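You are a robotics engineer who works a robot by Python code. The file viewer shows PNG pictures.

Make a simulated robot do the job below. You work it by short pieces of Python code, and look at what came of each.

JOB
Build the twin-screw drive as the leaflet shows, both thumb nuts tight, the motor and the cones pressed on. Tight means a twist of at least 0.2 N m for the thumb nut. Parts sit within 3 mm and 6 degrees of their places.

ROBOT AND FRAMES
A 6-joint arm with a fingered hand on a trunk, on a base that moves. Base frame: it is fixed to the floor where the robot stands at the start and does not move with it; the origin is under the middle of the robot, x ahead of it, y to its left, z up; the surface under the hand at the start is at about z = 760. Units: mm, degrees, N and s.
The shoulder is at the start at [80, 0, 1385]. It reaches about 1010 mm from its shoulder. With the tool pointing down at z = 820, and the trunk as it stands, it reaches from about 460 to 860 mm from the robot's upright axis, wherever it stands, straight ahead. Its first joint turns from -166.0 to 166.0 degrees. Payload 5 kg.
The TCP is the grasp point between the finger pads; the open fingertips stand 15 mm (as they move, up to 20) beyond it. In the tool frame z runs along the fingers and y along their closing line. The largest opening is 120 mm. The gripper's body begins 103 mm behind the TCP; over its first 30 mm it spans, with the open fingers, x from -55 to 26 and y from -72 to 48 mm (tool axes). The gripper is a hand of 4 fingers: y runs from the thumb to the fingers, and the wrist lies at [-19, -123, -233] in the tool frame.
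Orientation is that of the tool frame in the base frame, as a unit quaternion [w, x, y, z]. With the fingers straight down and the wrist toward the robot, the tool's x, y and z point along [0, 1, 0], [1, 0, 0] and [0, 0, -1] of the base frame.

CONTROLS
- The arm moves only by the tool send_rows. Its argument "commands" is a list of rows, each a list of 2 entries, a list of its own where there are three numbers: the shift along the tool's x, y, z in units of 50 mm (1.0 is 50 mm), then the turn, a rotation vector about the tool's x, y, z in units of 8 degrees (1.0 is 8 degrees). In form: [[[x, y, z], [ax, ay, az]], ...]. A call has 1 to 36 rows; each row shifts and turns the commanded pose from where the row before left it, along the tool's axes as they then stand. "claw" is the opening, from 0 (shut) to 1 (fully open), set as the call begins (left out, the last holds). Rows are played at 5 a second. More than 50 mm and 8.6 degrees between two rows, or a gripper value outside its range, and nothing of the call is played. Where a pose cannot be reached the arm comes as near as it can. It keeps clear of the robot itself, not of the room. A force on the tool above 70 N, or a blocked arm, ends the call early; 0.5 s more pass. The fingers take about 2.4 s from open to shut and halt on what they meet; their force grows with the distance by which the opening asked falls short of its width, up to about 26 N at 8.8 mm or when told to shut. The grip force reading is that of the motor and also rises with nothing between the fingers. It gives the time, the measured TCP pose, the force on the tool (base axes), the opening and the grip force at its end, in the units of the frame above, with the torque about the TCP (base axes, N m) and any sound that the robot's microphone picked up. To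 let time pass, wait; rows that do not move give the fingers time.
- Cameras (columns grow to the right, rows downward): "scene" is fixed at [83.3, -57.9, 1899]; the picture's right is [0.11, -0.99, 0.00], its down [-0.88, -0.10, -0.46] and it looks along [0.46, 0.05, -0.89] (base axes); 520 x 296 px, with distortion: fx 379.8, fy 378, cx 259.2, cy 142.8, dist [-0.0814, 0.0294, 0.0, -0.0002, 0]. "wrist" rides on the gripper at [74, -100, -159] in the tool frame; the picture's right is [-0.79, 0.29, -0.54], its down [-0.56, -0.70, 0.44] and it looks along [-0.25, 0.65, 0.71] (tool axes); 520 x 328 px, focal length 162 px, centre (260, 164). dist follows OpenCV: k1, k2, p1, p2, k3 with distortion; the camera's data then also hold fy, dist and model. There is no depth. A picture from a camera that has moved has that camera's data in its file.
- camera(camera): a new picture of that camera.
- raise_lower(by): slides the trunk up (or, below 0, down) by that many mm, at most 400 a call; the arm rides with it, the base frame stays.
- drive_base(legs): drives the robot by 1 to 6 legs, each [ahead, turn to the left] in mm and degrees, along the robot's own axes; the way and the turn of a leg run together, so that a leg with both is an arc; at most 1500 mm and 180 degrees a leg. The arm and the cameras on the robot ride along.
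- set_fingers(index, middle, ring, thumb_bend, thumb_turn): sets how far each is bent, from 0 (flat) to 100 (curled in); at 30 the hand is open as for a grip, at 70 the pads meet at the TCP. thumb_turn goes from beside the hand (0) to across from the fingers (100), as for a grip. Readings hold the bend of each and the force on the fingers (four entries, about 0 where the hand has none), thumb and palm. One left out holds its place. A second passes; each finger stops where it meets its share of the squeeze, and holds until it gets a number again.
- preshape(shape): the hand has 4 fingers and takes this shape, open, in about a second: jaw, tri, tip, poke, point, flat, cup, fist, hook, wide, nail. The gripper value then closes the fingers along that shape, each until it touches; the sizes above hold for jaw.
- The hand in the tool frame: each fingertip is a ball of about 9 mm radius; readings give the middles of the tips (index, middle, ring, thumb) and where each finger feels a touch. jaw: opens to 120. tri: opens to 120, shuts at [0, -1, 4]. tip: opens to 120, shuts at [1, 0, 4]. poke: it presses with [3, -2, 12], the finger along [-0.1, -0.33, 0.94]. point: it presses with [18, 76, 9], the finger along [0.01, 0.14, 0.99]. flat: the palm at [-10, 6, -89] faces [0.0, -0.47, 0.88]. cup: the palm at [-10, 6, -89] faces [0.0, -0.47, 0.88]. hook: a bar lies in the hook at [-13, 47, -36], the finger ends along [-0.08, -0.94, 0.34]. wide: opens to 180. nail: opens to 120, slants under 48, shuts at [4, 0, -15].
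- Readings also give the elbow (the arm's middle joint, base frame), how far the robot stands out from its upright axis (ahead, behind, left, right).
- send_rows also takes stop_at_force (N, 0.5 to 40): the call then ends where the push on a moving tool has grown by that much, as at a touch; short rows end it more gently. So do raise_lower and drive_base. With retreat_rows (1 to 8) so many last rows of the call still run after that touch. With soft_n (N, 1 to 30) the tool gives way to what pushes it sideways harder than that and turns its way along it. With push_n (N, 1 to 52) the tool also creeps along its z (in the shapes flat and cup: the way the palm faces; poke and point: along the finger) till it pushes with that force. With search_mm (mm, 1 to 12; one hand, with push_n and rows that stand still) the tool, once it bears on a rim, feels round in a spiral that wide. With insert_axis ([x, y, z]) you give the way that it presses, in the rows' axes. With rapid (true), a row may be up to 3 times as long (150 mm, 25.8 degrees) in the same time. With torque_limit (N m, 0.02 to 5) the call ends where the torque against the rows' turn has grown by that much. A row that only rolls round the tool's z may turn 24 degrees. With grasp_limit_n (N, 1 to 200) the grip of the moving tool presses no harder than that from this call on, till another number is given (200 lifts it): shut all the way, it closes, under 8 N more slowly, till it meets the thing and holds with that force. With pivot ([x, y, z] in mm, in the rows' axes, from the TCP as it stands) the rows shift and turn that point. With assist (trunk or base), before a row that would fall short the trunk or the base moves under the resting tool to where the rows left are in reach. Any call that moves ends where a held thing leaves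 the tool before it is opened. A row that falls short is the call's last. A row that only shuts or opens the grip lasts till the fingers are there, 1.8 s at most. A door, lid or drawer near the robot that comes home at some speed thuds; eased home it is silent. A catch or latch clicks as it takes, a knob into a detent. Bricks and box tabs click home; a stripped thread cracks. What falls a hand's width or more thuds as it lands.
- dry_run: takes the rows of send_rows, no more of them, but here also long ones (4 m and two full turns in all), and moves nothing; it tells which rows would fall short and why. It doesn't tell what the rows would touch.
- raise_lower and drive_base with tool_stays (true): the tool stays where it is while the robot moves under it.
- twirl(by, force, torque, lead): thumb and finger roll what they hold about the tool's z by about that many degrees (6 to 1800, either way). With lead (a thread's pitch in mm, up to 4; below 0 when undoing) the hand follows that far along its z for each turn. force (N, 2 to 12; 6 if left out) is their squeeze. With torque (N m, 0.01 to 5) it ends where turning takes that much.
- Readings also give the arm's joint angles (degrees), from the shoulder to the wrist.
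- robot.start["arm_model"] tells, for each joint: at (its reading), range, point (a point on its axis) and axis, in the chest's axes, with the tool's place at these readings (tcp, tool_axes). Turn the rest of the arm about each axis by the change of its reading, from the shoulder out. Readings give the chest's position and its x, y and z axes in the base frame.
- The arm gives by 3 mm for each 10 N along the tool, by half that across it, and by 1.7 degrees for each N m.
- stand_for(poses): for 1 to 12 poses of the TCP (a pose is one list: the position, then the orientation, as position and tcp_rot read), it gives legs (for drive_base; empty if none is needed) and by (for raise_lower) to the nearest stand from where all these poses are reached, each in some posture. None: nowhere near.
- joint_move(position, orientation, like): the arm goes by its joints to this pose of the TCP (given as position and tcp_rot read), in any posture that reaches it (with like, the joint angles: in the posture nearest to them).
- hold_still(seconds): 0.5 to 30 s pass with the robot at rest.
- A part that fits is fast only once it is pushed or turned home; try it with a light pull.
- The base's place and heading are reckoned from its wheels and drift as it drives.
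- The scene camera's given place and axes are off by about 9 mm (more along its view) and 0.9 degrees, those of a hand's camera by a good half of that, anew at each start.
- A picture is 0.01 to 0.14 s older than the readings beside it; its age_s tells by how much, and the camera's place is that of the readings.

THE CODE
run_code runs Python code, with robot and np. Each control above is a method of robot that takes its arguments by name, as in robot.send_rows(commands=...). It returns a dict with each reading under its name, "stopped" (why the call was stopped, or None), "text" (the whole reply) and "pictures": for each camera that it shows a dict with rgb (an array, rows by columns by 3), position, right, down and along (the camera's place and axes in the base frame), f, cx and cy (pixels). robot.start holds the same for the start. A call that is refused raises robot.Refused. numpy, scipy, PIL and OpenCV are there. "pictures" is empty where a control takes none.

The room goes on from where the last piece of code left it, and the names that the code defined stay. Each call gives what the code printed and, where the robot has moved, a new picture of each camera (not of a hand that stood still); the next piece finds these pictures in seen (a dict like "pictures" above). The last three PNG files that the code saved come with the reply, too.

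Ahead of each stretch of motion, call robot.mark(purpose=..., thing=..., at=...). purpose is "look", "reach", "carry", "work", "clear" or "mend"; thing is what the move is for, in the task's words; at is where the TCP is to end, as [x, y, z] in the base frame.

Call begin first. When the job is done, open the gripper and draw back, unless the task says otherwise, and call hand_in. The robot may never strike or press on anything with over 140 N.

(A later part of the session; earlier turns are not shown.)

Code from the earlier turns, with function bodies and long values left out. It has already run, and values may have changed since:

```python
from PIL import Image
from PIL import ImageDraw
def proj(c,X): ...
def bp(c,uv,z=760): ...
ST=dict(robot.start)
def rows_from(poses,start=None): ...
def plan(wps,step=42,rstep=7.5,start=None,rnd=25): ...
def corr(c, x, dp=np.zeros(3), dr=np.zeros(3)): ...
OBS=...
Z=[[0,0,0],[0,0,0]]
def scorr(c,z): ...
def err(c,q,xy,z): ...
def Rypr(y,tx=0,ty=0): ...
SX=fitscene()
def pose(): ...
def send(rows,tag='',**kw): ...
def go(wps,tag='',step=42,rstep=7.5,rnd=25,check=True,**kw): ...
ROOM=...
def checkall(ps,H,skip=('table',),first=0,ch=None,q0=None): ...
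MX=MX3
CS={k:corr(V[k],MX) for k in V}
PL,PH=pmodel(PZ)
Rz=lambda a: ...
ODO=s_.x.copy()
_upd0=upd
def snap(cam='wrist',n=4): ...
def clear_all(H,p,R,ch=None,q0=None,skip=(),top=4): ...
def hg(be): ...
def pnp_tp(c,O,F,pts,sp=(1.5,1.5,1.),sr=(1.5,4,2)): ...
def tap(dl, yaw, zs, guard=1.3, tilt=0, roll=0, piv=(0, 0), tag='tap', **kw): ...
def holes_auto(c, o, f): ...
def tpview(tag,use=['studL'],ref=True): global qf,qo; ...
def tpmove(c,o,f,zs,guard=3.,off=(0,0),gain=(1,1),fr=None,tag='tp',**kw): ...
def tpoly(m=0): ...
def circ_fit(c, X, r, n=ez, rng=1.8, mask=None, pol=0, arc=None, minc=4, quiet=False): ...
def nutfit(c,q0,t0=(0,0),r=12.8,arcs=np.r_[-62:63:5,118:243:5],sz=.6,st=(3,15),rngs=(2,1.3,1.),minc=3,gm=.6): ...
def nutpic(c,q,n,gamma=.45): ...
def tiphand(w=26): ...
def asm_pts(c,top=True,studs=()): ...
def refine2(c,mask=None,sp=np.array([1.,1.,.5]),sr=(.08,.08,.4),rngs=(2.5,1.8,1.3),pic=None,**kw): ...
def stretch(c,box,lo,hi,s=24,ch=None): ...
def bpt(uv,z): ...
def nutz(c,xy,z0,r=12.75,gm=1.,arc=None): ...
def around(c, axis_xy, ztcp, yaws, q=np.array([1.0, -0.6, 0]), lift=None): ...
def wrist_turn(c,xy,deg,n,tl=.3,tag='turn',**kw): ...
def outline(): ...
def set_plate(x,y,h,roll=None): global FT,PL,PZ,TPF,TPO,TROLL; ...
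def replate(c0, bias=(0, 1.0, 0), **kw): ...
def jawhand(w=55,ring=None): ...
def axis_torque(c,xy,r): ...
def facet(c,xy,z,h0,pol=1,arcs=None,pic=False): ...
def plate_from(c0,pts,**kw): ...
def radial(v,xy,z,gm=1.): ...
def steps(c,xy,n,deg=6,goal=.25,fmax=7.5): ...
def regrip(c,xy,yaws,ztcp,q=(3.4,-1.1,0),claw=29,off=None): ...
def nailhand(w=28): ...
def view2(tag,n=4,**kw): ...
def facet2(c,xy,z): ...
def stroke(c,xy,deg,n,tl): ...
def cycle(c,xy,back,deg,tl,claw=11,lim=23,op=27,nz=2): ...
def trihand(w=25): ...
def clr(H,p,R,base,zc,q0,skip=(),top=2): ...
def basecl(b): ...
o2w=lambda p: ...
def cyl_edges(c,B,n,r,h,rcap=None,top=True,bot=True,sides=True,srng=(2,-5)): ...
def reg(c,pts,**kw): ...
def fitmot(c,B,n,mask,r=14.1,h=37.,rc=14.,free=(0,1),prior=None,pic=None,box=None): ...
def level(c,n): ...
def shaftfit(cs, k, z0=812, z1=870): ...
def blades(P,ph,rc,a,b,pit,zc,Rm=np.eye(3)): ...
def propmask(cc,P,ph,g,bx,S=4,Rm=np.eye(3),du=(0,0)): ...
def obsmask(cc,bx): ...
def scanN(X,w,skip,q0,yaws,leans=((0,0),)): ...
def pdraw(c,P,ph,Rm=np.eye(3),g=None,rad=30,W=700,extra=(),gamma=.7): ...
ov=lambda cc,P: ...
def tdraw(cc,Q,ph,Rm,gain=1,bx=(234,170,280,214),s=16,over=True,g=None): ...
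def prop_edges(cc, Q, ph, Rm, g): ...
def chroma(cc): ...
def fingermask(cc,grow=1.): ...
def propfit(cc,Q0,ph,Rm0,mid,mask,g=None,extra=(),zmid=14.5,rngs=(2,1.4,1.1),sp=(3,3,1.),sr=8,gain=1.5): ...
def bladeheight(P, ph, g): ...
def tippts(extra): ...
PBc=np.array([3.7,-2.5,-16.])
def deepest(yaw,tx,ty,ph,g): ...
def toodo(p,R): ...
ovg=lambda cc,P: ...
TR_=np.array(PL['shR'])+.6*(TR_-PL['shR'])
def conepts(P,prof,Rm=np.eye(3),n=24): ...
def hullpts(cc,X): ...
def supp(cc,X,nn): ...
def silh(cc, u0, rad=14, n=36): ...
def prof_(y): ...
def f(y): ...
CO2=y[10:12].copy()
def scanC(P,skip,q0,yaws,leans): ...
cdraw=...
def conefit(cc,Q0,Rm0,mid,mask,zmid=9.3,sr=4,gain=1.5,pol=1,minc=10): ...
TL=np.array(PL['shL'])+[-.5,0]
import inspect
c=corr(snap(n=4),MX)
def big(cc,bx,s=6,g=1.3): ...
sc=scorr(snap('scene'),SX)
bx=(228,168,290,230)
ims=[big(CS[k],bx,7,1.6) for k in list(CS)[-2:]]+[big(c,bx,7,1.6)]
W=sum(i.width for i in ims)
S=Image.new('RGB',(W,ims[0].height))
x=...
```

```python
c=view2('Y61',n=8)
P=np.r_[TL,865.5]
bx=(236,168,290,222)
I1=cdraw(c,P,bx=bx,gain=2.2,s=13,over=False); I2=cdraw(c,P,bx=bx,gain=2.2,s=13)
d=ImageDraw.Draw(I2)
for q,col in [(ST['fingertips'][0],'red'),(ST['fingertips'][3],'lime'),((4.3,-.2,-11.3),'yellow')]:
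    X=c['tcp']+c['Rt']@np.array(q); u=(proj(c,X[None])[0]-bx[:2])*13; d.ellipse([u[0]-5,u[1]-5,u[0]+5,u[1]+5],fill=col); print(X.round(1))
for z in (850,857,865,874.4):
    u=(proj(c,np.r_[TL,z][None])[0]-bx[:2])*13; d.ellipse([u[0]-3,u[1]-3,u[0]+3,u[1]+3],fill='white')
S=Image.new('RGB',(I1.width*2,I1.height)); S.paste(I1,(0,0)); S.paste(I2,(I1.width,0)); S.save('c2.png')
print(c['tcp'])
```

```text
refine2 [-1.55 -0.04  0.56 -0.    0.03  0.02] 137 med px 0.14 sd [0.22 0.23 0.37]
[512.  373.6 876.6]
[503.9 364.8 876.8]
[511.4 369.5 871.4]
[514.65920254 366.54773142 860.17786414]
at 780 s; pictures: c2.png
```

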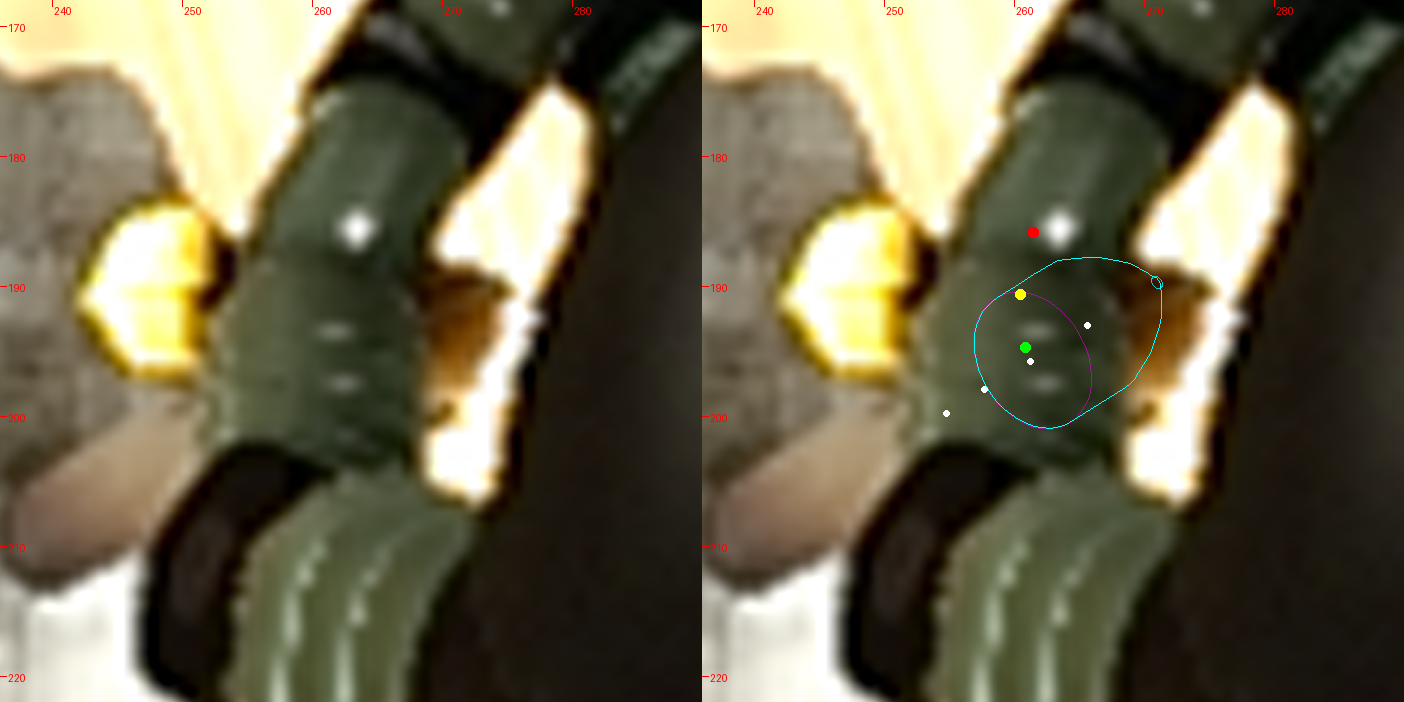

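```python
robot.mark(purpose='mend',thing='left cone',at=[float(v) for v in ST['odo']['position']])
r=send([Z]*4,'open cone L',claw=25/120)
print(r['fingertips'],r['finger forces'],[l for l in r['text'].split('\n') if 'heard' in l or 'mean' in l])
c=view2('Y62',n=8)
def show(c,P,bx=(236,168,290,222),fn='c3.png',s=13,gain=1.8):
    I1=cdraw(c,P,bx=bx,gain=gain,s=s,over=False); I2=cdraw(c,P,bx=bx,gain=gain,s=s)
    S=Image.new('RGB',(I1.width*2,I1.height)); S.paste(I1,(0,0)); S.paste(I2,(I1.width,0)); S.save(fn)
show(c,np.r_[TL,865.5]); print(c['tcp'])
```

```text
t 782.6 p [512.96 366.06 859.3 ] ypr [35.2 -3.8 -0.1] F [-0.2, 0.6, -0.4] M [-0.01, -0.01, 0.03] w 25.4 gf 0.1 stop None
[[3.7, 22.6, -15.4], [-11.2, -5.8, -55.5], [-33.1, -8.1, -66.0], [3.2, -22.3, -15.9]] [0.0, 0.0, 0.0, 0.1, 0.1, 0.1] ['mean force: [-0.22, 0.36, 0.23]']
refine2 [-0.65  0.69  0.73 -0.01  0.02  0.16] 118 med px 0.15 sd [0.23 0.22 0.37]
[512.83524329 367.91742349 859.85624657]
at 783 s; pictures: scene, wrist, c3.png
```

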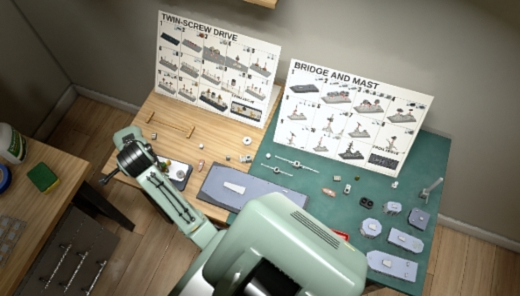

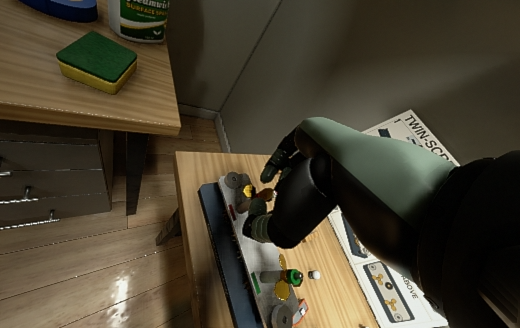

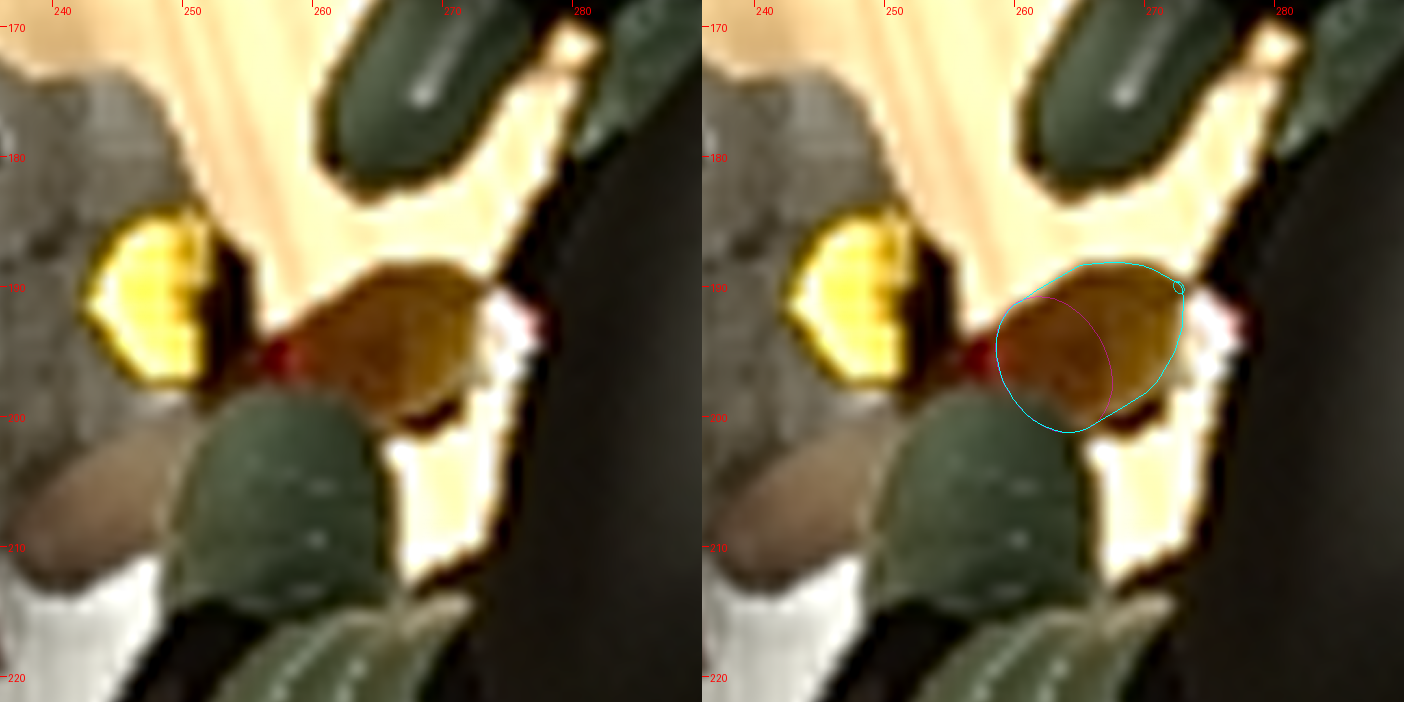

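```python
Q0=c['Rt'].T@(np.r_[TL,866.5]-c['tcp']); Rm0=c['Rt'].T
Q,Rm,I=conefit(c,Q0,Rm0,Q0+Rm0[:,2]*9.3,fingermask(c,0),sr=3)
I.save('c4.png')
print(Q0, c['tcp']+c['Rt']@Q, c['Rt']@Rm[:,2])
for k in ['Y57','Y58','Y59','Y60','Y61','Y62']: print(k,CS[k]['tcp'].round(2), (CS[k]['Rt'].T@(np.r_[TL,875]-CS[k]['tcp'])).round(2))
```

```text
Q [-4.76 -1.49 -5.8 ] sd [0.35 0.44 0.46] N [ 0.054  0.094 -0.994] x [-0.2 -0.3  1.   1.8 -3.1  0.4] 53
[-4.06561573 -0.89117396 -6.7166934 ] [514.06900279 362.95934623 865.54881703] [-0.00586011  0.06164506  0.9980799 ]
Y57 [517.11 363.19 862.35] [  2.28  -1.21 -12.75]
Y58 [517.31 362.86 861.83] [  2.71  -1.1  -13.27]
Y59 [517.3  364.17 859.63] [  1.65  -1.65 -15.52]
Y60 [514.67 366.52 860.15] [ -1.87  -1.05 -14.95]
Y61 [514.66 366.55 860.18] [ -1.91  -1.06 -14.92]
Y62 [512.84 367.92 859.86] [ -4.06  -0.35 -15.2 ]
at 783 s; pictures: c4.png
```

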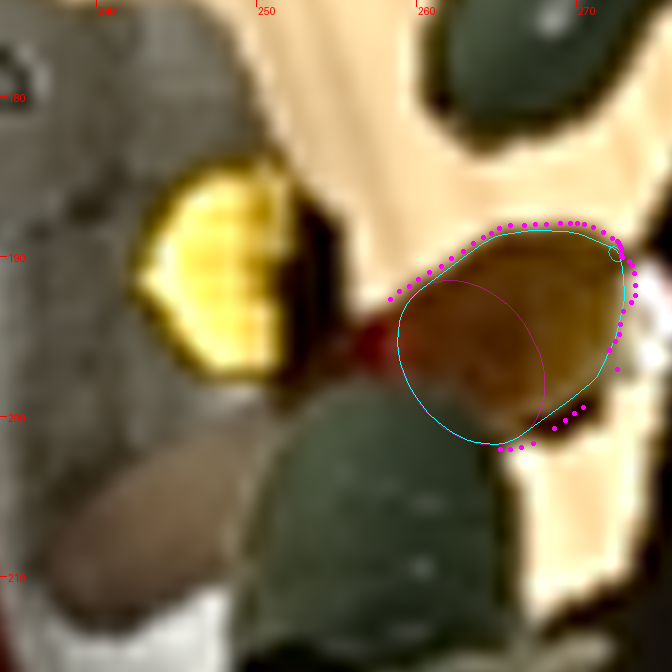

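```python
q=np.array([4.2,-1.8,-15.8])
d=err(c,q,TL,875.6); print(d)
pm,Rm=pose()
robot.mark(purpose='mend',thing='left cone',at=[float(v) for v in toodo(pm+d)] if True else None)
r=send(rows_from([(pm+d*.6,Rm),(pm+d,Rm)]),'centre cone L',stop_at_force=3)
c=view2('Y63',n=6); print(c['Rt'].T@(np.r_[TL,875.6]-c['tcp']), r['fingertips'])
show(c,np.r_[TL,866],fn='c5.png')
```

```text
[ 5.98131953 -5.88873659  0.08854311]
Traceback (most recent call last):
  File "code431", line 4, in <module>
    robot.mark(purpose='mend',thing='left cone',at=[float(v) for v in toodo(pm+d)] if True else None)
                                                                      ~~~~~^^^^^^
TypeError: toodo() missing 1 required positional argument: 'R'
at 783 s; pictures: none, as the robot has not moved
```

```python
def mk(purpose,thing,p):
    X=Rz(ODO[2]).T@(np.array(p,float)-[ODO[0],ODO[1],0]); robot.mark(purpose=purpose,thing=thing,at=[round(float(v),1) for v in X])
mk('mend','left cone',pm+d)
r=send(rows_from([(pm+d*.6,Rm),(pm+d,Rm)]),'centre cone L',stop_at_force=3)
c=view2('Y63',n=6); print(c['Rt'].T@(np.r_[TL,875.6]-c['tcp']), r['fingertips'])
show(c,np.r_[TL,866],fn='c5.png')
```

```text
t 783.4 p [523.26 357.43 859.2 ] ypr [35.2 -3.7 -0. ] F [0.0, 0.0, 0.2] M [0.02, 0.02, 0.03] w 25.4 gf 0.0 stop None
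refine2 [-1.61  0.12  0.99 -0.01  0.03  0.02] 129 med px 0.16 sd [0.21 0.23 0.4 ]
[  9.09535552  -2.15210523 -15.2642243 ] [[3.7, 22.6, -15.4], [-11.2, -5.8, -55.5], [-33.1, -8.1, -66.0], [3.2, -22.3, -15.9]]
at 783 s; pictures: scene, wrist, c5.png
```

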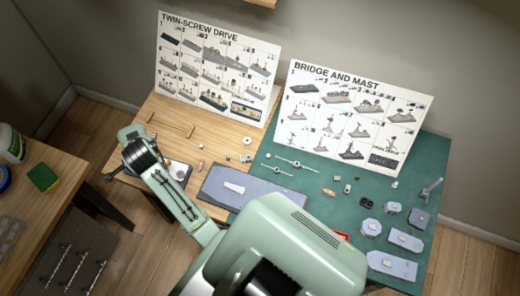

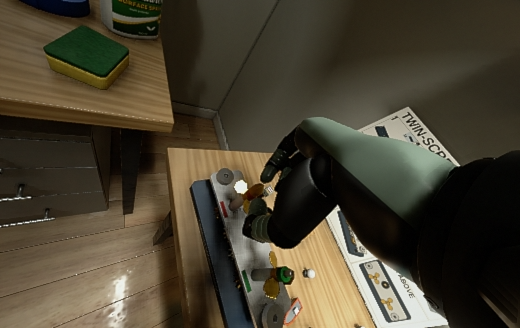

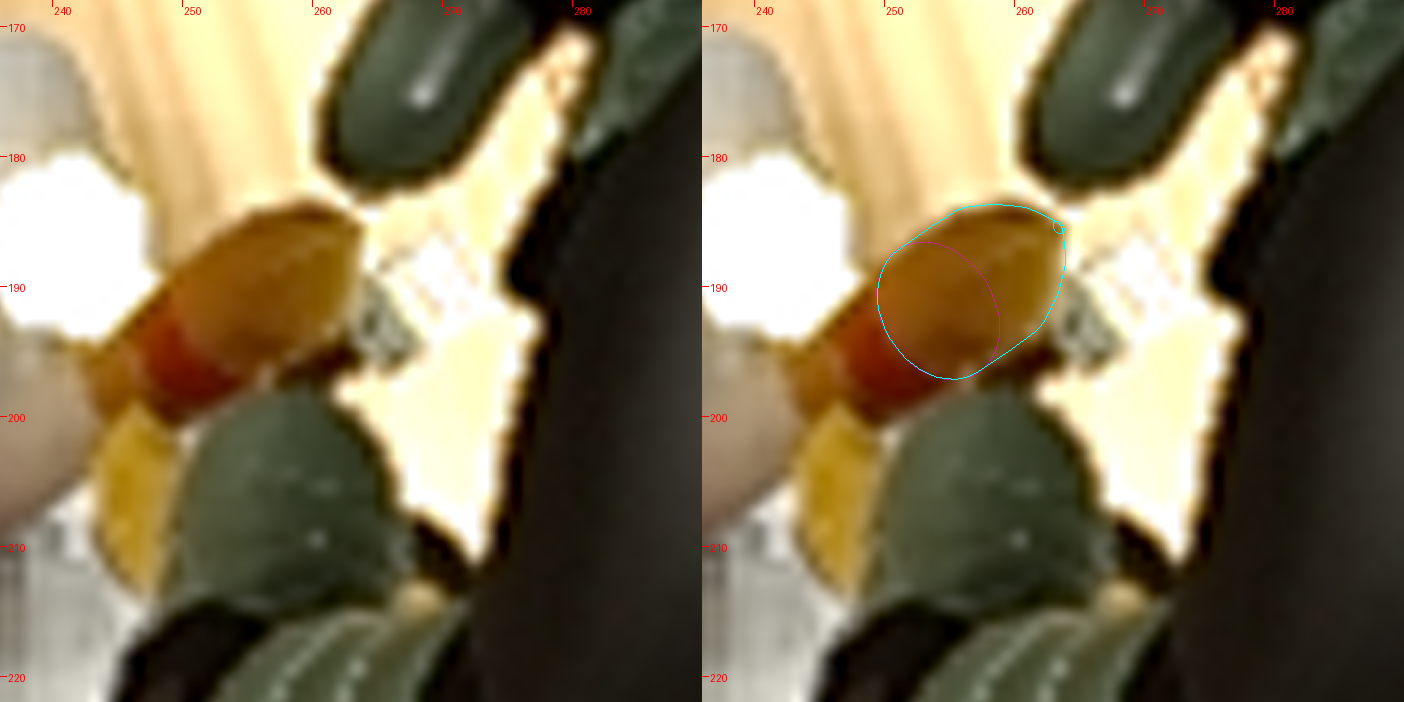

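```python
d=err(c,q,TL,875.8); print(d)
pm,Rm=pose()
mk('mend','left cone',pm+d)
r=send(rows_from([(pm+d*.7,Rm),(pm+d,Rm)]),'centre cone L',stop_at_force=3)
c=view2('Y64',n=6); print(c['Rt'].T@(np.r_[TL,875.6]-c['tcp']), r['fingertips'])
show(c,np.r_[TL,866],fn='c6.png')
```

```text
[-3.08166938  3.81792132 -0.35958669]
t 784.1 p [519.75 361.51 860.5 ] ypr [35.2 -3.8 -0.1] F [1.2, 0.0, 0.2] M [0.02, 0.0, -0.01] w 25.4 gf 0.1 stop None
refine2 [-1.36 -0.12  0.58  0.    0.03  0.04] 135 med px 0.16 sd [0.22 0.23 0.38]
[  4.03252601  -1.67664109 -15.25292819] [[3.7, 22.6, -15.4], [-11.2, -5.8, -55.5], [-33.1, -8.1, -66.0], [3.2, -22.3, -15.9]]
at 784 s; pictures: scene, wrist, c6.png
```

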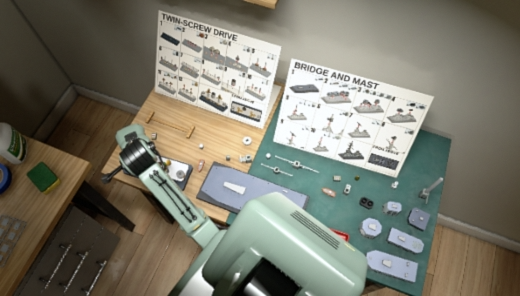

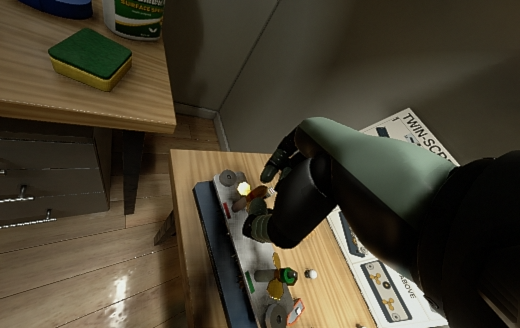

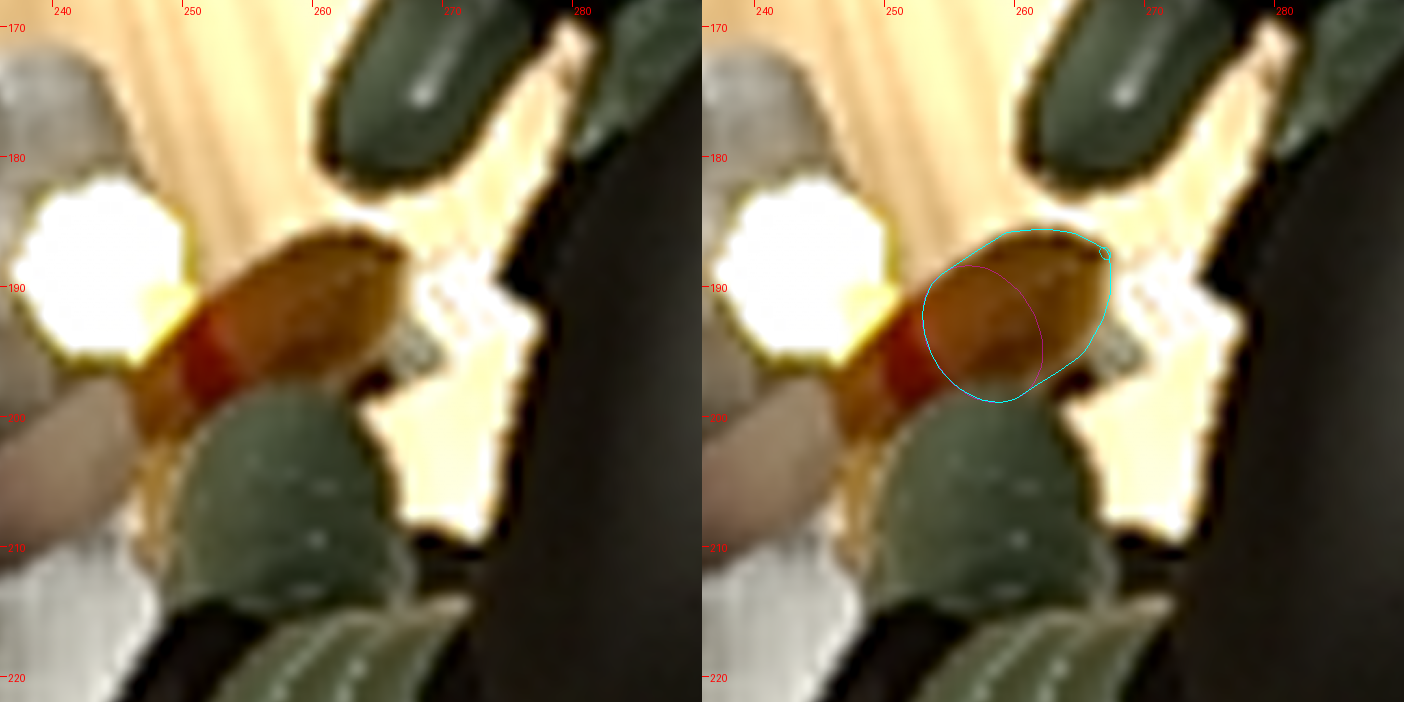

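```python
def hear(r): print(r['fingertips'][0],r['fingertips'][3],r['finger forces'],[l for l in r['text'].split('\n') if 'heard' in l or 'mean' in l])
mk('work','left cone',pose()[0]-[0,0,2])
r=send([Z]*4,'regrip cone L',claw=1/120,grasp_limit_n=8); hear(r)
if r['grip_width']>5 and abs(r['fingertips'][0][0]-5)<2.5:
    pm,Rm=pose()
    r=send(rows_from([(pm-[0,0,1.2*(i+1)],Rm) for i in range(4)])+[Z]*2,'press cone L3',stop_at_force=6); hear(r)
c=view2('Y65',n=6); print(c['Rt'].T@(np.r_[TL,875.6]-c['tcp']))
show(c,np.r_[TL,866],fn='c7.png')
```

```text
t 786.2 p [519.75 361.31 860.4 ] ypr [35.2 -3.8 -0.1] F [-0.1, 0.9, 0.0] M [0.0, -0.02, 0.02] w 8.3 gf 8.2 stop None
[5.3, 11.5, -14.7] [2.5, -16.1, -16.8] [6.4, 0.0, 0.0, 0.0, 6.3, 0.1] ['mean force: [0.01, -0.04, -0.09]']
t 787.5 p [520.16 361.7  856.9 ] ypr [35.1 -3.8  0. ] F [-0.1, 0.3, 4.9] M [0.0, 0.02, 0.0] w 9.0 gf 8.4 stop None
[5.3, 11.5, -14.7] [2.6, -16.7, -18.3] [7.0, 0.1, 0.0, 0.0, 7.5, 0.0] ['mean force: [-0.07, 0.11, 4.24]', 'heard: snap']
refine2 [-0.57  0.33  0.99 -0.    0.03  0.02] 133 med px 0.14 sd [0.2  0.21 0.35]
[  4.60319525  -2.59081288 -17.75635617]
at 788 s; pictures: scene, wrist, c7.png
```

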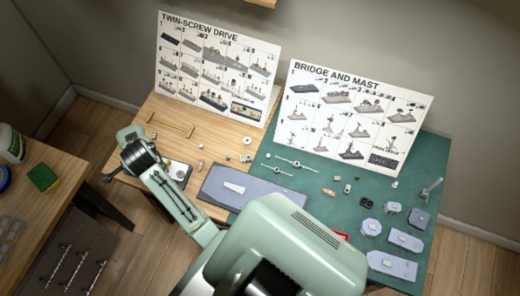

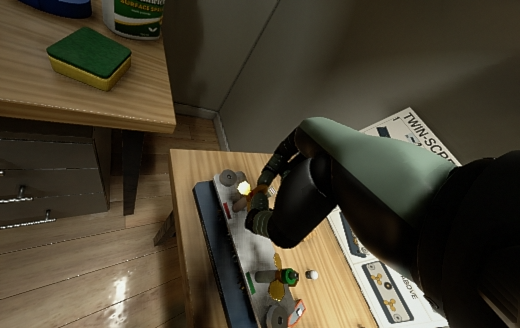

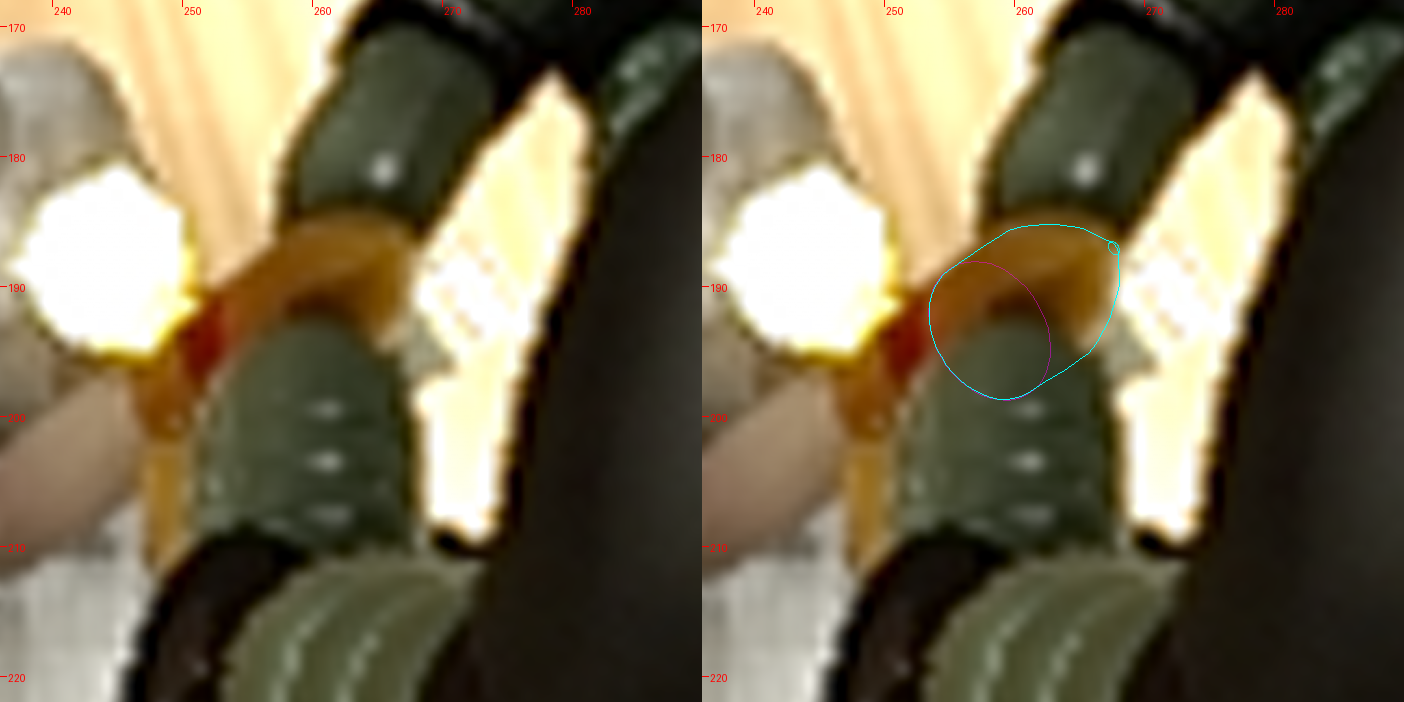

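```python
pm,Rm=pose()
mk('work','left cone',pm+[0,0,5])
r=send(rows_from([(pm+[0,0,z],Rm) for z in (3,5.2,6.6)])+[Z]*3,'pull cone L2',stop_at_force=8); hear(r)
```

```text
t 788.9 p [521.21 363.78 861.5 ] ypr [35.1 -3.7 -0.2] F [-1.1, 0.1, -1.1] M [0.0, 0.01, 0.01] w 7.7 gf 5.1 stop None
[4.8, 10.8, -13.2] [3.2, -17.5, -16.6] [3.9, 0.0, 0.0, 0.0, 4.1, 0.0] ['mean force: [-0.16, -0.37, -1.77]']
at 789 s; pictures: scene, wrist
```

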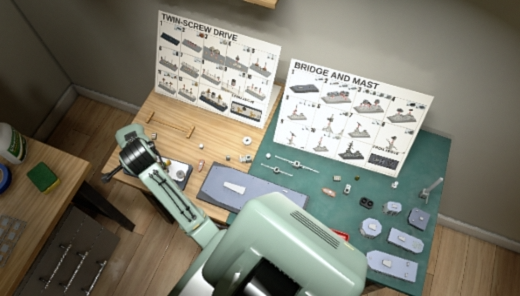

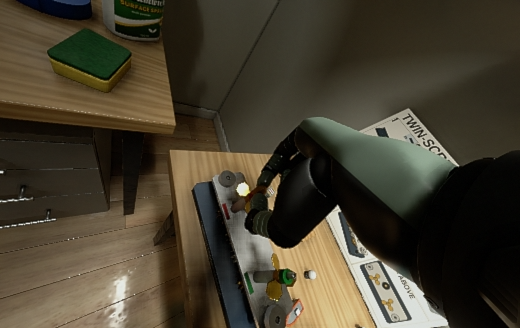

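```python
OBS['coneL']=(PL['shL'][0],PL['shL'][1],7,886)
q0=[21.3,-5,0,125,30,-100,-40]
scanC(CO2,('table','cone2'),q0,range(0,50,4),[(-4,0),(-4,-4),(-4,4),(-8,0)])
print(list(ROOM))
sc=scorr(snap('scene',n=6),SX)
u=proj(sc,np.r_[CO2,768][None])[0]; print(u)
bx=(int(u[0])-45,int(u[1])-35,int(u[0])+45,int(u[1])+35)
I=big(sc,bx,11,1.1); d=ImageDraw.Draw(I); v=(u-bx[:2])*11; d.ellipse([v[0]-3,v[1]-3,v[0]+3,v[1]+3],fill='red'); I.save('d1.png')
```

```text
(12, -8, 0, [(8.3, 'leaf2'), (8.6, 'fun'), (12.3, 'fun1')], [18.0, 5.0, 112.0, -90.0, -50.0])
(16, -8, 0, [(7.7, 'leaf2'), (8.3, 'fun'), (12.6, 'fun1')], [19.0, 7.0, 110.0, -92.0, -54.0])
(8, -8, 0, [(7.5, 'leaf2'), (9.6, 'fun'), (12.6, 'fun1')], [17.0, 4.0, 113.0, -88.0, -47.0])
(16, -4, -4, [(7.4, 'leaf2'), (9.6, 'fun'), (14.6, 'fun1')], [16.0, 6.0, 112.0, -93.0, -53.0])
(4, -8, 0, [(6.5, 'leaf2'), (10.8, 'fun'), (13.4, 'fun1')], [17.0, 3.0, 115.0, -86.0, -43.0])
(20, -8, 0, [(6.4, 'leaf2'), (8.7, 'fun'), (13.6, 'fun1')], [19.0, 8.0, 108.0, -95.0, -57.0])
(20, -4, -4, [(6.3, 'leaf2'), (9.9, 'fun'), (15.2, 'fun1')], [16.0, 8.0, 111.0, -95.0, -57.0])
['leaf2', 'leaf1', 'wall', 'stand2', 'stand1']
[357.69258862 177.59984753]
at 789 s; pictures: d1.png
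```

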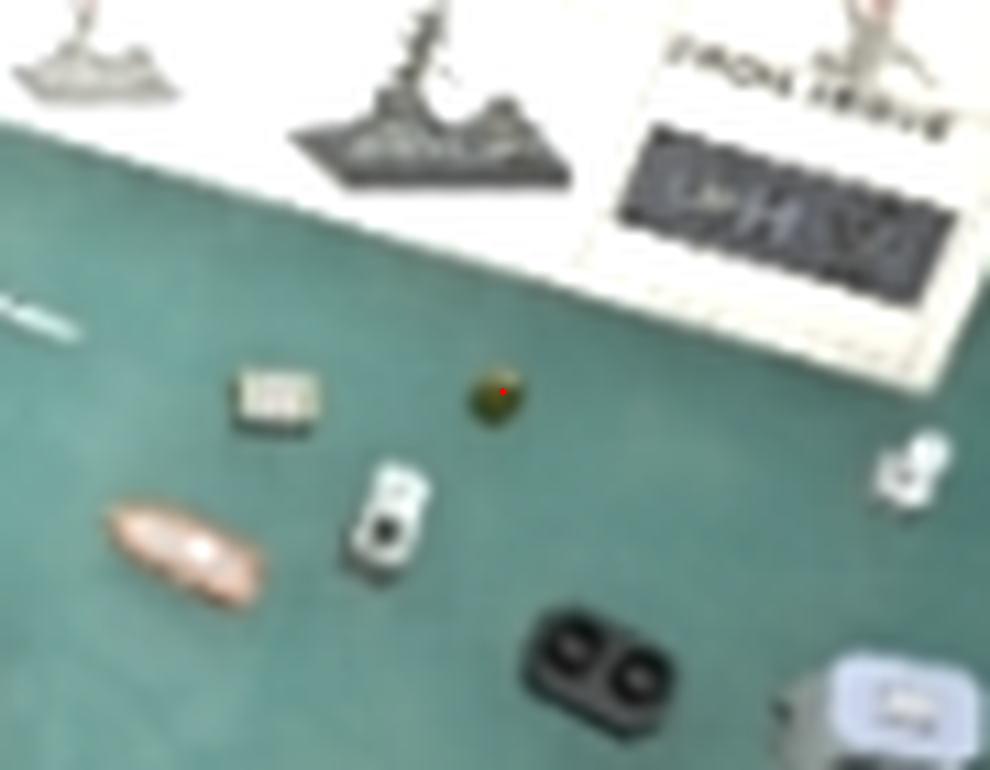

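```python
R2=Rypr(16,-4,-4); pm,Rm=pose()
hov=np.r_[CO2,796]-R2@PBc; print(hov)
w=[(pm+[0,0,34],Rm),((575,150,885),Rypr(26,-4,-2)),((578,20,868),Rypr(20,-4,-3)),((556,-200,845),R2),(hov+[-8,8,32],R2),(hov,R2)]
ps=plan(w,step=42,rnd=22)
print(checkall(ps,nailhand(25),skip=('table',)))
for (p,R) in ps: print(p.round(0),end=' ')
print(robot.dry_run(commands=rows_from(ps)[:36])['text'])
for yaw in (16,25,35):
    R=Rypr(yaw,-4,-4); print(yaw,clear_all(nailhand(25),np.r_[TR_,875.5]-R@PBc,R,skip=('table','hubR','sh2','sh1','slR'),top=5))
```

```text
[ 561.93813855 -330.55468776  780.50992078]
ik 0.0 j6 103 n 20 coneL:6 coneL:24 sh2:25 sh2:37 propR:60 deck:84 deck:83 deck:87 brack:86 brack:82 deck:82 deck:79 yard2:77 yardp2:71 yardp:63 yardp:63 coll:51 coll2:40 cone2:25 cone2:10
(6.0, np.float64(8.382727914986864e-12))
[521. 363. 881.] [528. 337. 894.] [538. 297. 892.] [548. 257. 890.] [558. 217. 888.] [568. 177. 886.] [575. 137. 883.] [576.  96. 878.] [577.  56. 873.] [577.  15. 868.] [573. -26. 863.] [569. -66. 859.] [ 565. -107.  855.] [ 561. -148.  850.] [ 557. -189.  846.] [ 556. -229.  837.] [ 555. -269.  827.] [ 554. -308.  816.] [ 558. -327.  796.] [ 562. -331.  781.] every row is in reach
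fingertips at the last pose, as now bent (base frame): [[577.0, -311.0, 795.0], [563.0, -329.0, 847.0], [566.0, -350.0, 857.0], [550.0, -321.0, 796.0]]
16 ([(8.4, 'propR'), (37.9, 'motor'), (53.6, 'propL'), (53.6, 'studR'), (60.4, 'tp')], array([ -84.49568027,   12.54142552,    0.        ,  124.74080974,
        -27.77556503, -103.28619479,   22.64809287]), np.float64(4.07593641371856e-12))
25 ([(8.4, 'propR'), (35.5, 'motor'), (49.2, 'propL'), (52.3, 'studR'), (56.6, 'coneL')], array([ -81.70179564,   11.33366543,    0.        ,  126.51835857,
        -20.63854374, -100.53718967,   15.00033426]), np.float64(2.698362789452619e-13))
35 ([(8.4, 'propR'), (33.5, 'motor'), (43.9, 'propL'), (48.5, 'coneL'), (51.1, 'studR')], array([-78.21009881,  10.54056578,   0.        , 127.66613156,
       -12.04389076, -98.33312928,   6.1341279 ]), np.float64(6.235958457766102e-13))
at 789 s; pictures: scene, wrist
```

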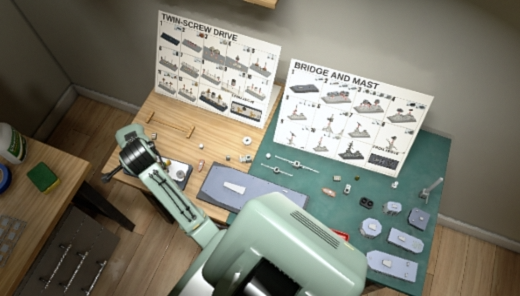

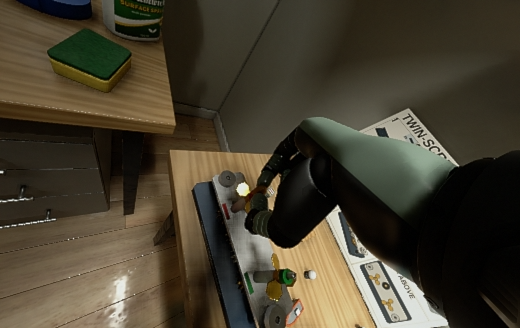

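```python
pm,Rm=pose()
mk('clear','left cone',pm+[0,0,20])
r=send([Z]*3,'open',claw=25/120); hear(r)
assert r['grip_width']>22
pm,Rm=pose()
w=[(pm+[0,0,44],Rm),((575,150,888),Rypr(26,-4,-2)),((578,20,868),Rypr(20,-4,-3)),((556,-200,845),R2),(hov+[-8,8,32],R2),(hov,R2)]
ps=plan(w,step=42,rnd=18); print(checkall(ps,nailhand(25),skip=('table',))); print([p.round(0) for p,R in ps[:3]])
mk('reach','second cone',hov)
r=go(w,'to cone 2',step=42,rnd=18); hear(r)
c=corr(snap(n=6),MX); CS['Y66']=c
P=np.r_[CO2,760.5]; u=proj(c,P[None]+[0,0,10])[0]; bx=(int(u[0])-27,int(u[1])-27,int(u[0])+27,int(u[1])+27)
show(c,P,bx=bx,fn='d2.png'); print(c['tcp'])
```

```text
t 790.7 p [521.21 363.78 862.  ] ypr [35.1 -3.8 -0.1] F [0.6, -1.1, 0.1] M [0.01, 0.02, -0.01] w 25.3 gf 0.0 stop None
[4.5, 22.0, -13.9] [2.7, -22.9, -16.9] [0.1, 0.0, 0.0, 0.1, 0.0, 0.0] ['mean force: [0.2, -0.09, -0.37]']
ik 0.0 j6 103 n 20 coneL:6 coneL:30 sh2:35 sh2:37 propR:59 deck:82 deck:82 deck:85 brack:88 brack:83 deck:82 deck:80 yard2:77 yardp2:72 yardp:64 yardp:63 coll:52 coll2:41 cone2:25 cone2:10
(6.8, np.float64(1.6918172405420282e-11))
[array([521., 364., 883.]), array([526., 346., 904.]), array([536., 306., 901.])]
t 795.2 p [ 562.62 -331.44  779.2 ] ypr [16.6 -3.8 -3.8] F [0.2, 0.1, 0.0] M [-0.02, 0.0, 0.01] w 25.5 gf 0.1 stop None
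[4.5, 22.0, -13.9] [2.7, -22.9, -16.9] [0.0, 0.0, 0.0, 0.0, 0.1, 0.1] []
[ 563.26291161 -331.40429513  778.58327564]
at 795 s; pictures: scene, wrist, d2.png
```

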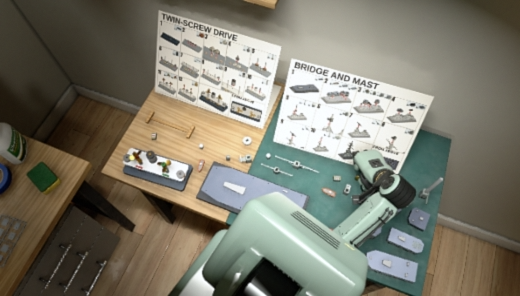

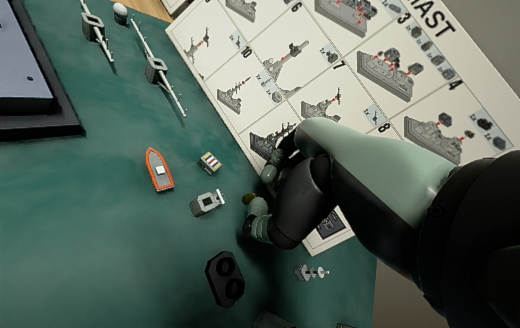

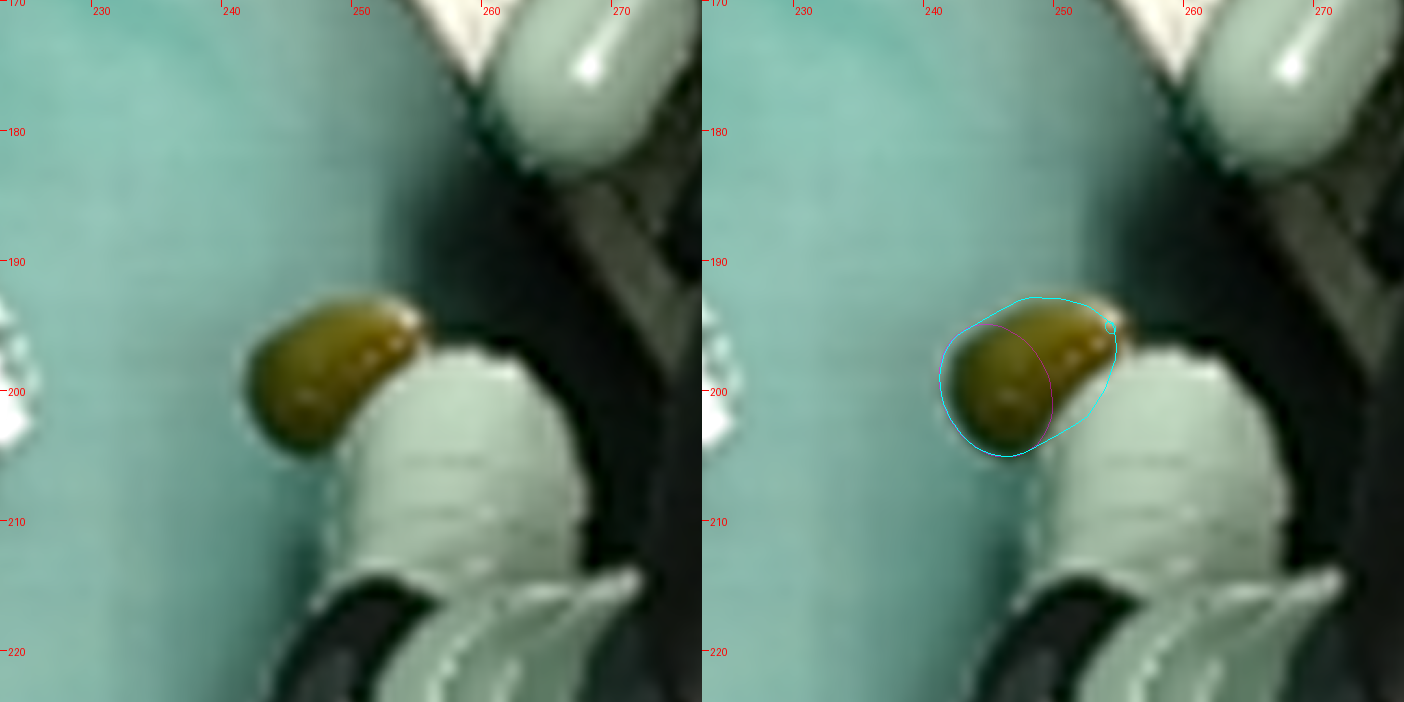

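```python
u=proj(c,np.r_[CO2,769][None])[0]
X=bp(c,u+[.75,-.1],769); print(X, CO2)
CO2n=np.array(X[:2])
show(c,np.r_[CO2n,760.5],bx=bx,fn='d3.png')
PC2=np.array([4.0,-1.8,-16.])
d=err(c,PC2,CO2n,769.8); print(d)
pm,Rm=pose()
ps=[(pm+d*[.7,.7,.2],Rm),(pm+d*[1,1,.42],Rm),(pm+d*[1,1,.62],Rm),(pm+d*[1,1,.8],Rm),(pm+d*[1,1,.92],Rm),(pm+d,Rm),(pm+d-[0,0,1.5],Rm),(pm+d-[0,0,3],Rm)]
print(checkall(ps,nailhand(25),skip=('table','cone2')))
Image.fromarray(np.clip(np.asarray(c['rgb'],float)*1.5,0,255).astype(np.uint8)).crop((150,60,400,300)).resize((1250,1200),Image.LANCZOS).save('d4.png')
```

```text
[ 558.1156162  -327.65335428  769.        ] [ 557.14705942 -326.94317748]
[ -1.01719008  -0.28758762 -24.33496413]
ik 0.0 j6 95 n 8 leaf2:16 leaf2:13 leaf2:11 leaf2:9 leaf2:7 leaf2:6 leaf2:6 leaf2:5
(5.4, np.float64(1.3421821298863346e-11))
at 795 s; pictures: d3.png, d4.png
```

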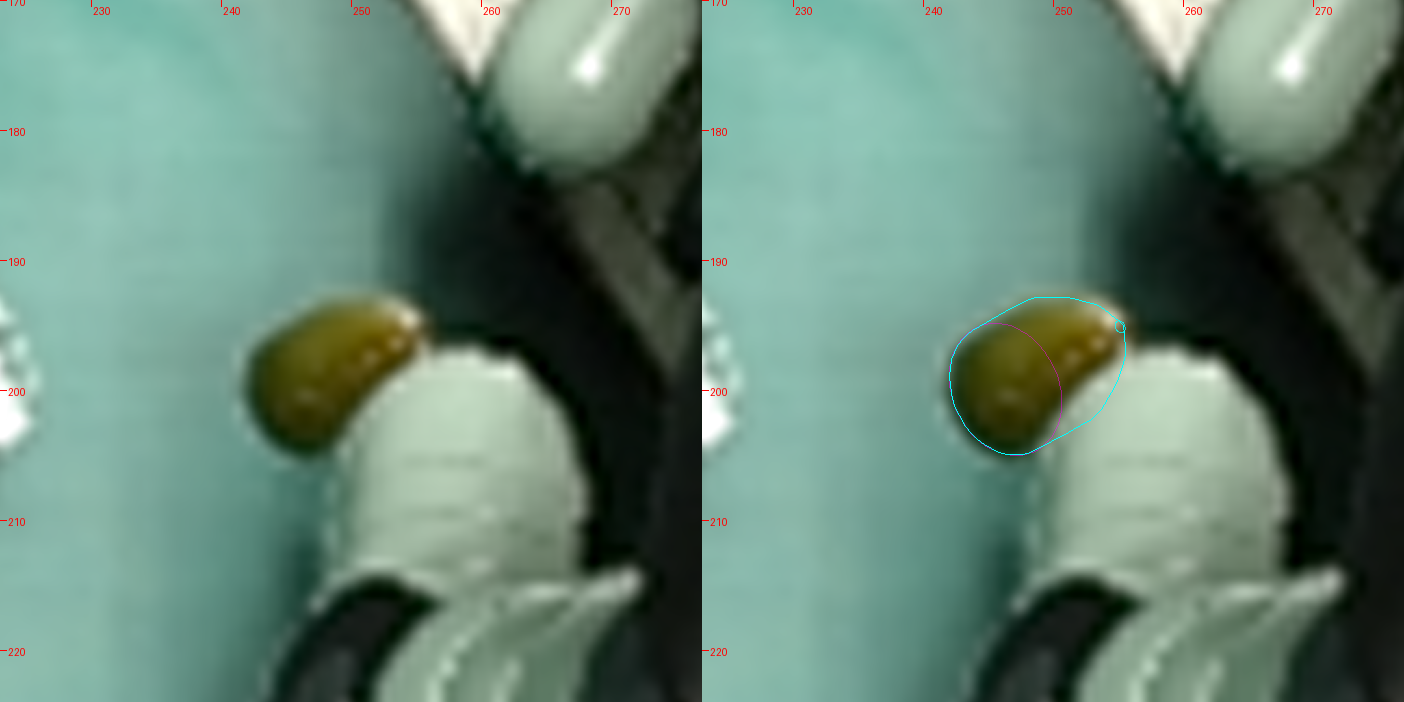

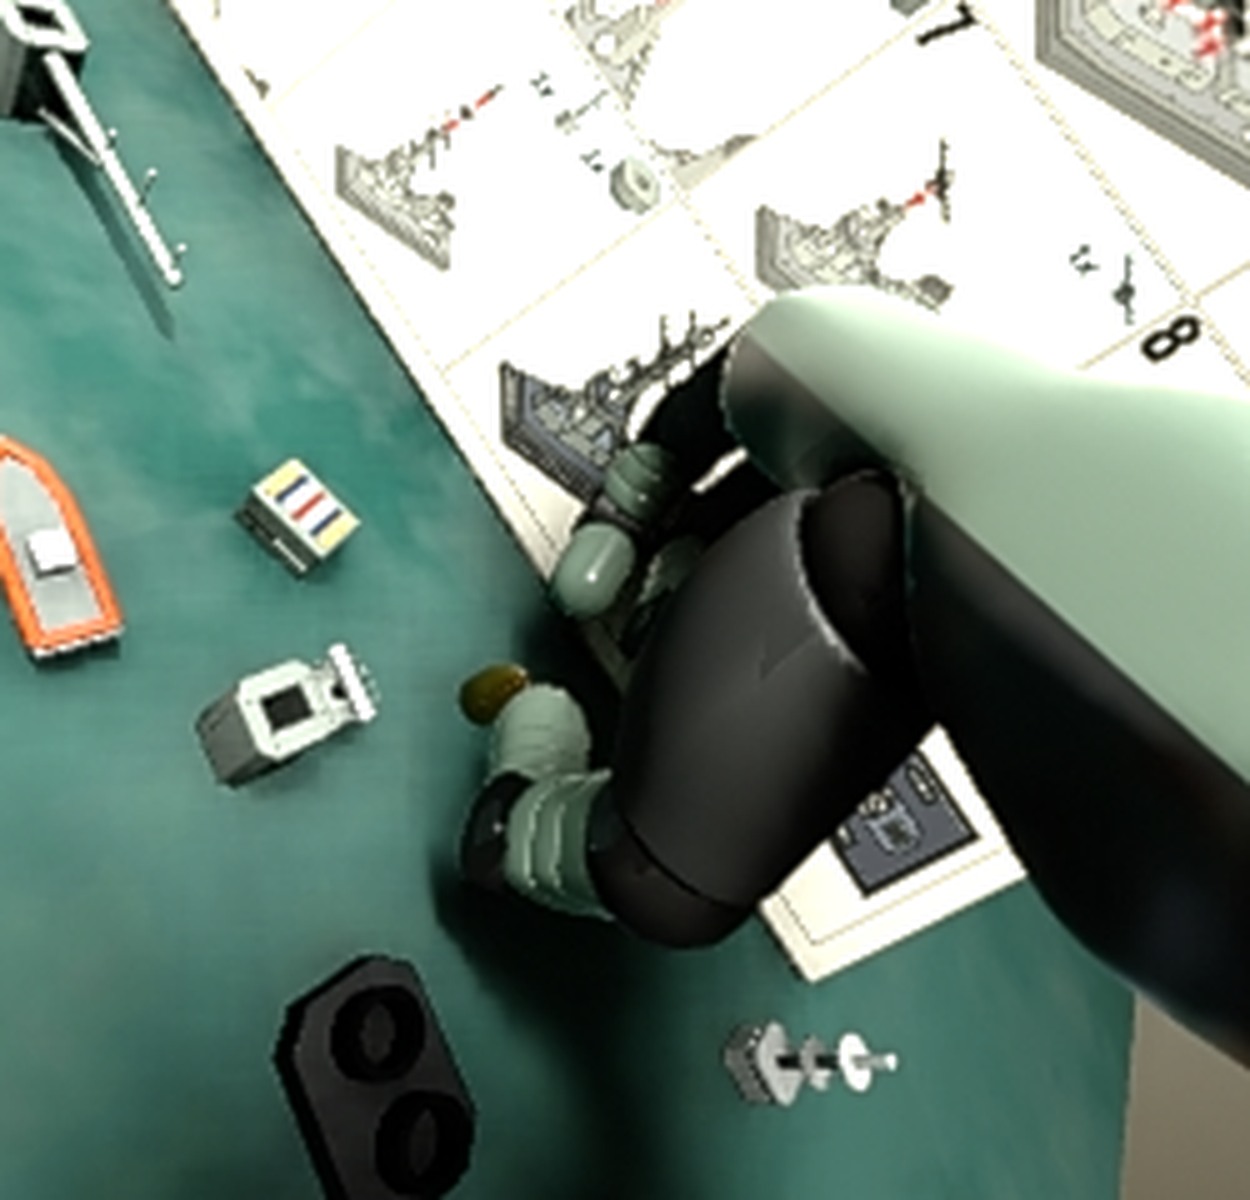

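```python
for px in [(250,240),(450,483),(540,583),(812,980)]:
    u=np.array([150+px[0]/5,60+px[1]/5]); X=bp(c,u,760.5); print(X.round(1),ROOM['leaf2'](X[None]).round(1))
print(checkall(ps,nailhand(21),skip=('table','cone2')))
print(clear_all(nailhand(21),*ps[-2],skip=('table','cone2'),top=4)[0])
print(OBS['fun'],bp(c,np.array([150+345/5,60+680/5]),790))
```

```text
[ 607.3 -187.   760.5] [22.1]
[ 602.9 -278.7  760.5] [6.7]
[ 603.5 -319.5  760.5] [2.5]
[ 578.5 -461.1  760.5] [9.2]
ik 0.0 j6 95 n 8 leaf2:16 leaf2:14 leaf2:12 leaf2:9 leaf2:8 leaf2:7 leaf2:6 leaf2:6
(6.0, np.float64(1.3421821298863346e-11))
[(6.8, 'leaf2'), (9.2, 'fun'), (14.1, 'fun1'), (14.8, 'stand2')]
([array([ 495., -346.]), array([ 485., -374.]), array([ 477., -378.]), array([ 461., -372.]), array([ 456., -361.]), array([ 465., -334.]), array([ 473., -329.]), array([ 489., -336.])], 769) [ 514.51727347 -295.69792079  790.        ]
at 795 s; pictures: none, as the robot has not moved
```

```python
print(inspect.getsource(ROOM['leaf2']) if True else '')
from scipy.optimize import brentq
I=big(c,(150,60,400,300),5,1.3); d_=ImageDraw.Draw(I)
for z,col in ((760,'red'),):
    pts=[]
    for y in np.arange(-470,-160,10.):
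        xs=np.arange(540,680,.25); v=ROOM['leaf2'](np.c_[xs,np.full(len(xs),y),np.full(len(xs),z)]); i=np.argmin(np.abs(v)); pts.append((xs[i],y,z))
    U=(proj(c,np.array(pts))-[150,60])*5
    for p_ in U: d_.ellipse([p_[0]-3,p_[1]-3,p_[0]+3,p_[1]+3],fill=col)
I.save('d5.png'); print(pts[::5])
```

```text
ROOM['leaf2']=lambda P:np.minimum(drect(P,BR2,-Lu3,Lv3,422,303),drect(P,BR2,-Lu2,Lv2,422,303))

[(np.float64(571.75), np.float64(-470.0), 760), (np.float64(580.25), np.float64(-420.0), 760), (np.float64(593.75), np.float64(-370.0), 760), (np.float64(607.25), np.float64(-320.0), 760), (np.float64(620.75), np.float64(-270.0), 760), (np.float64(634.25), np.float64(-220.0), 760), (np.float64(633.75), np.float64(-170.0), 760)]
at 795 s; pictures: d5.png
```

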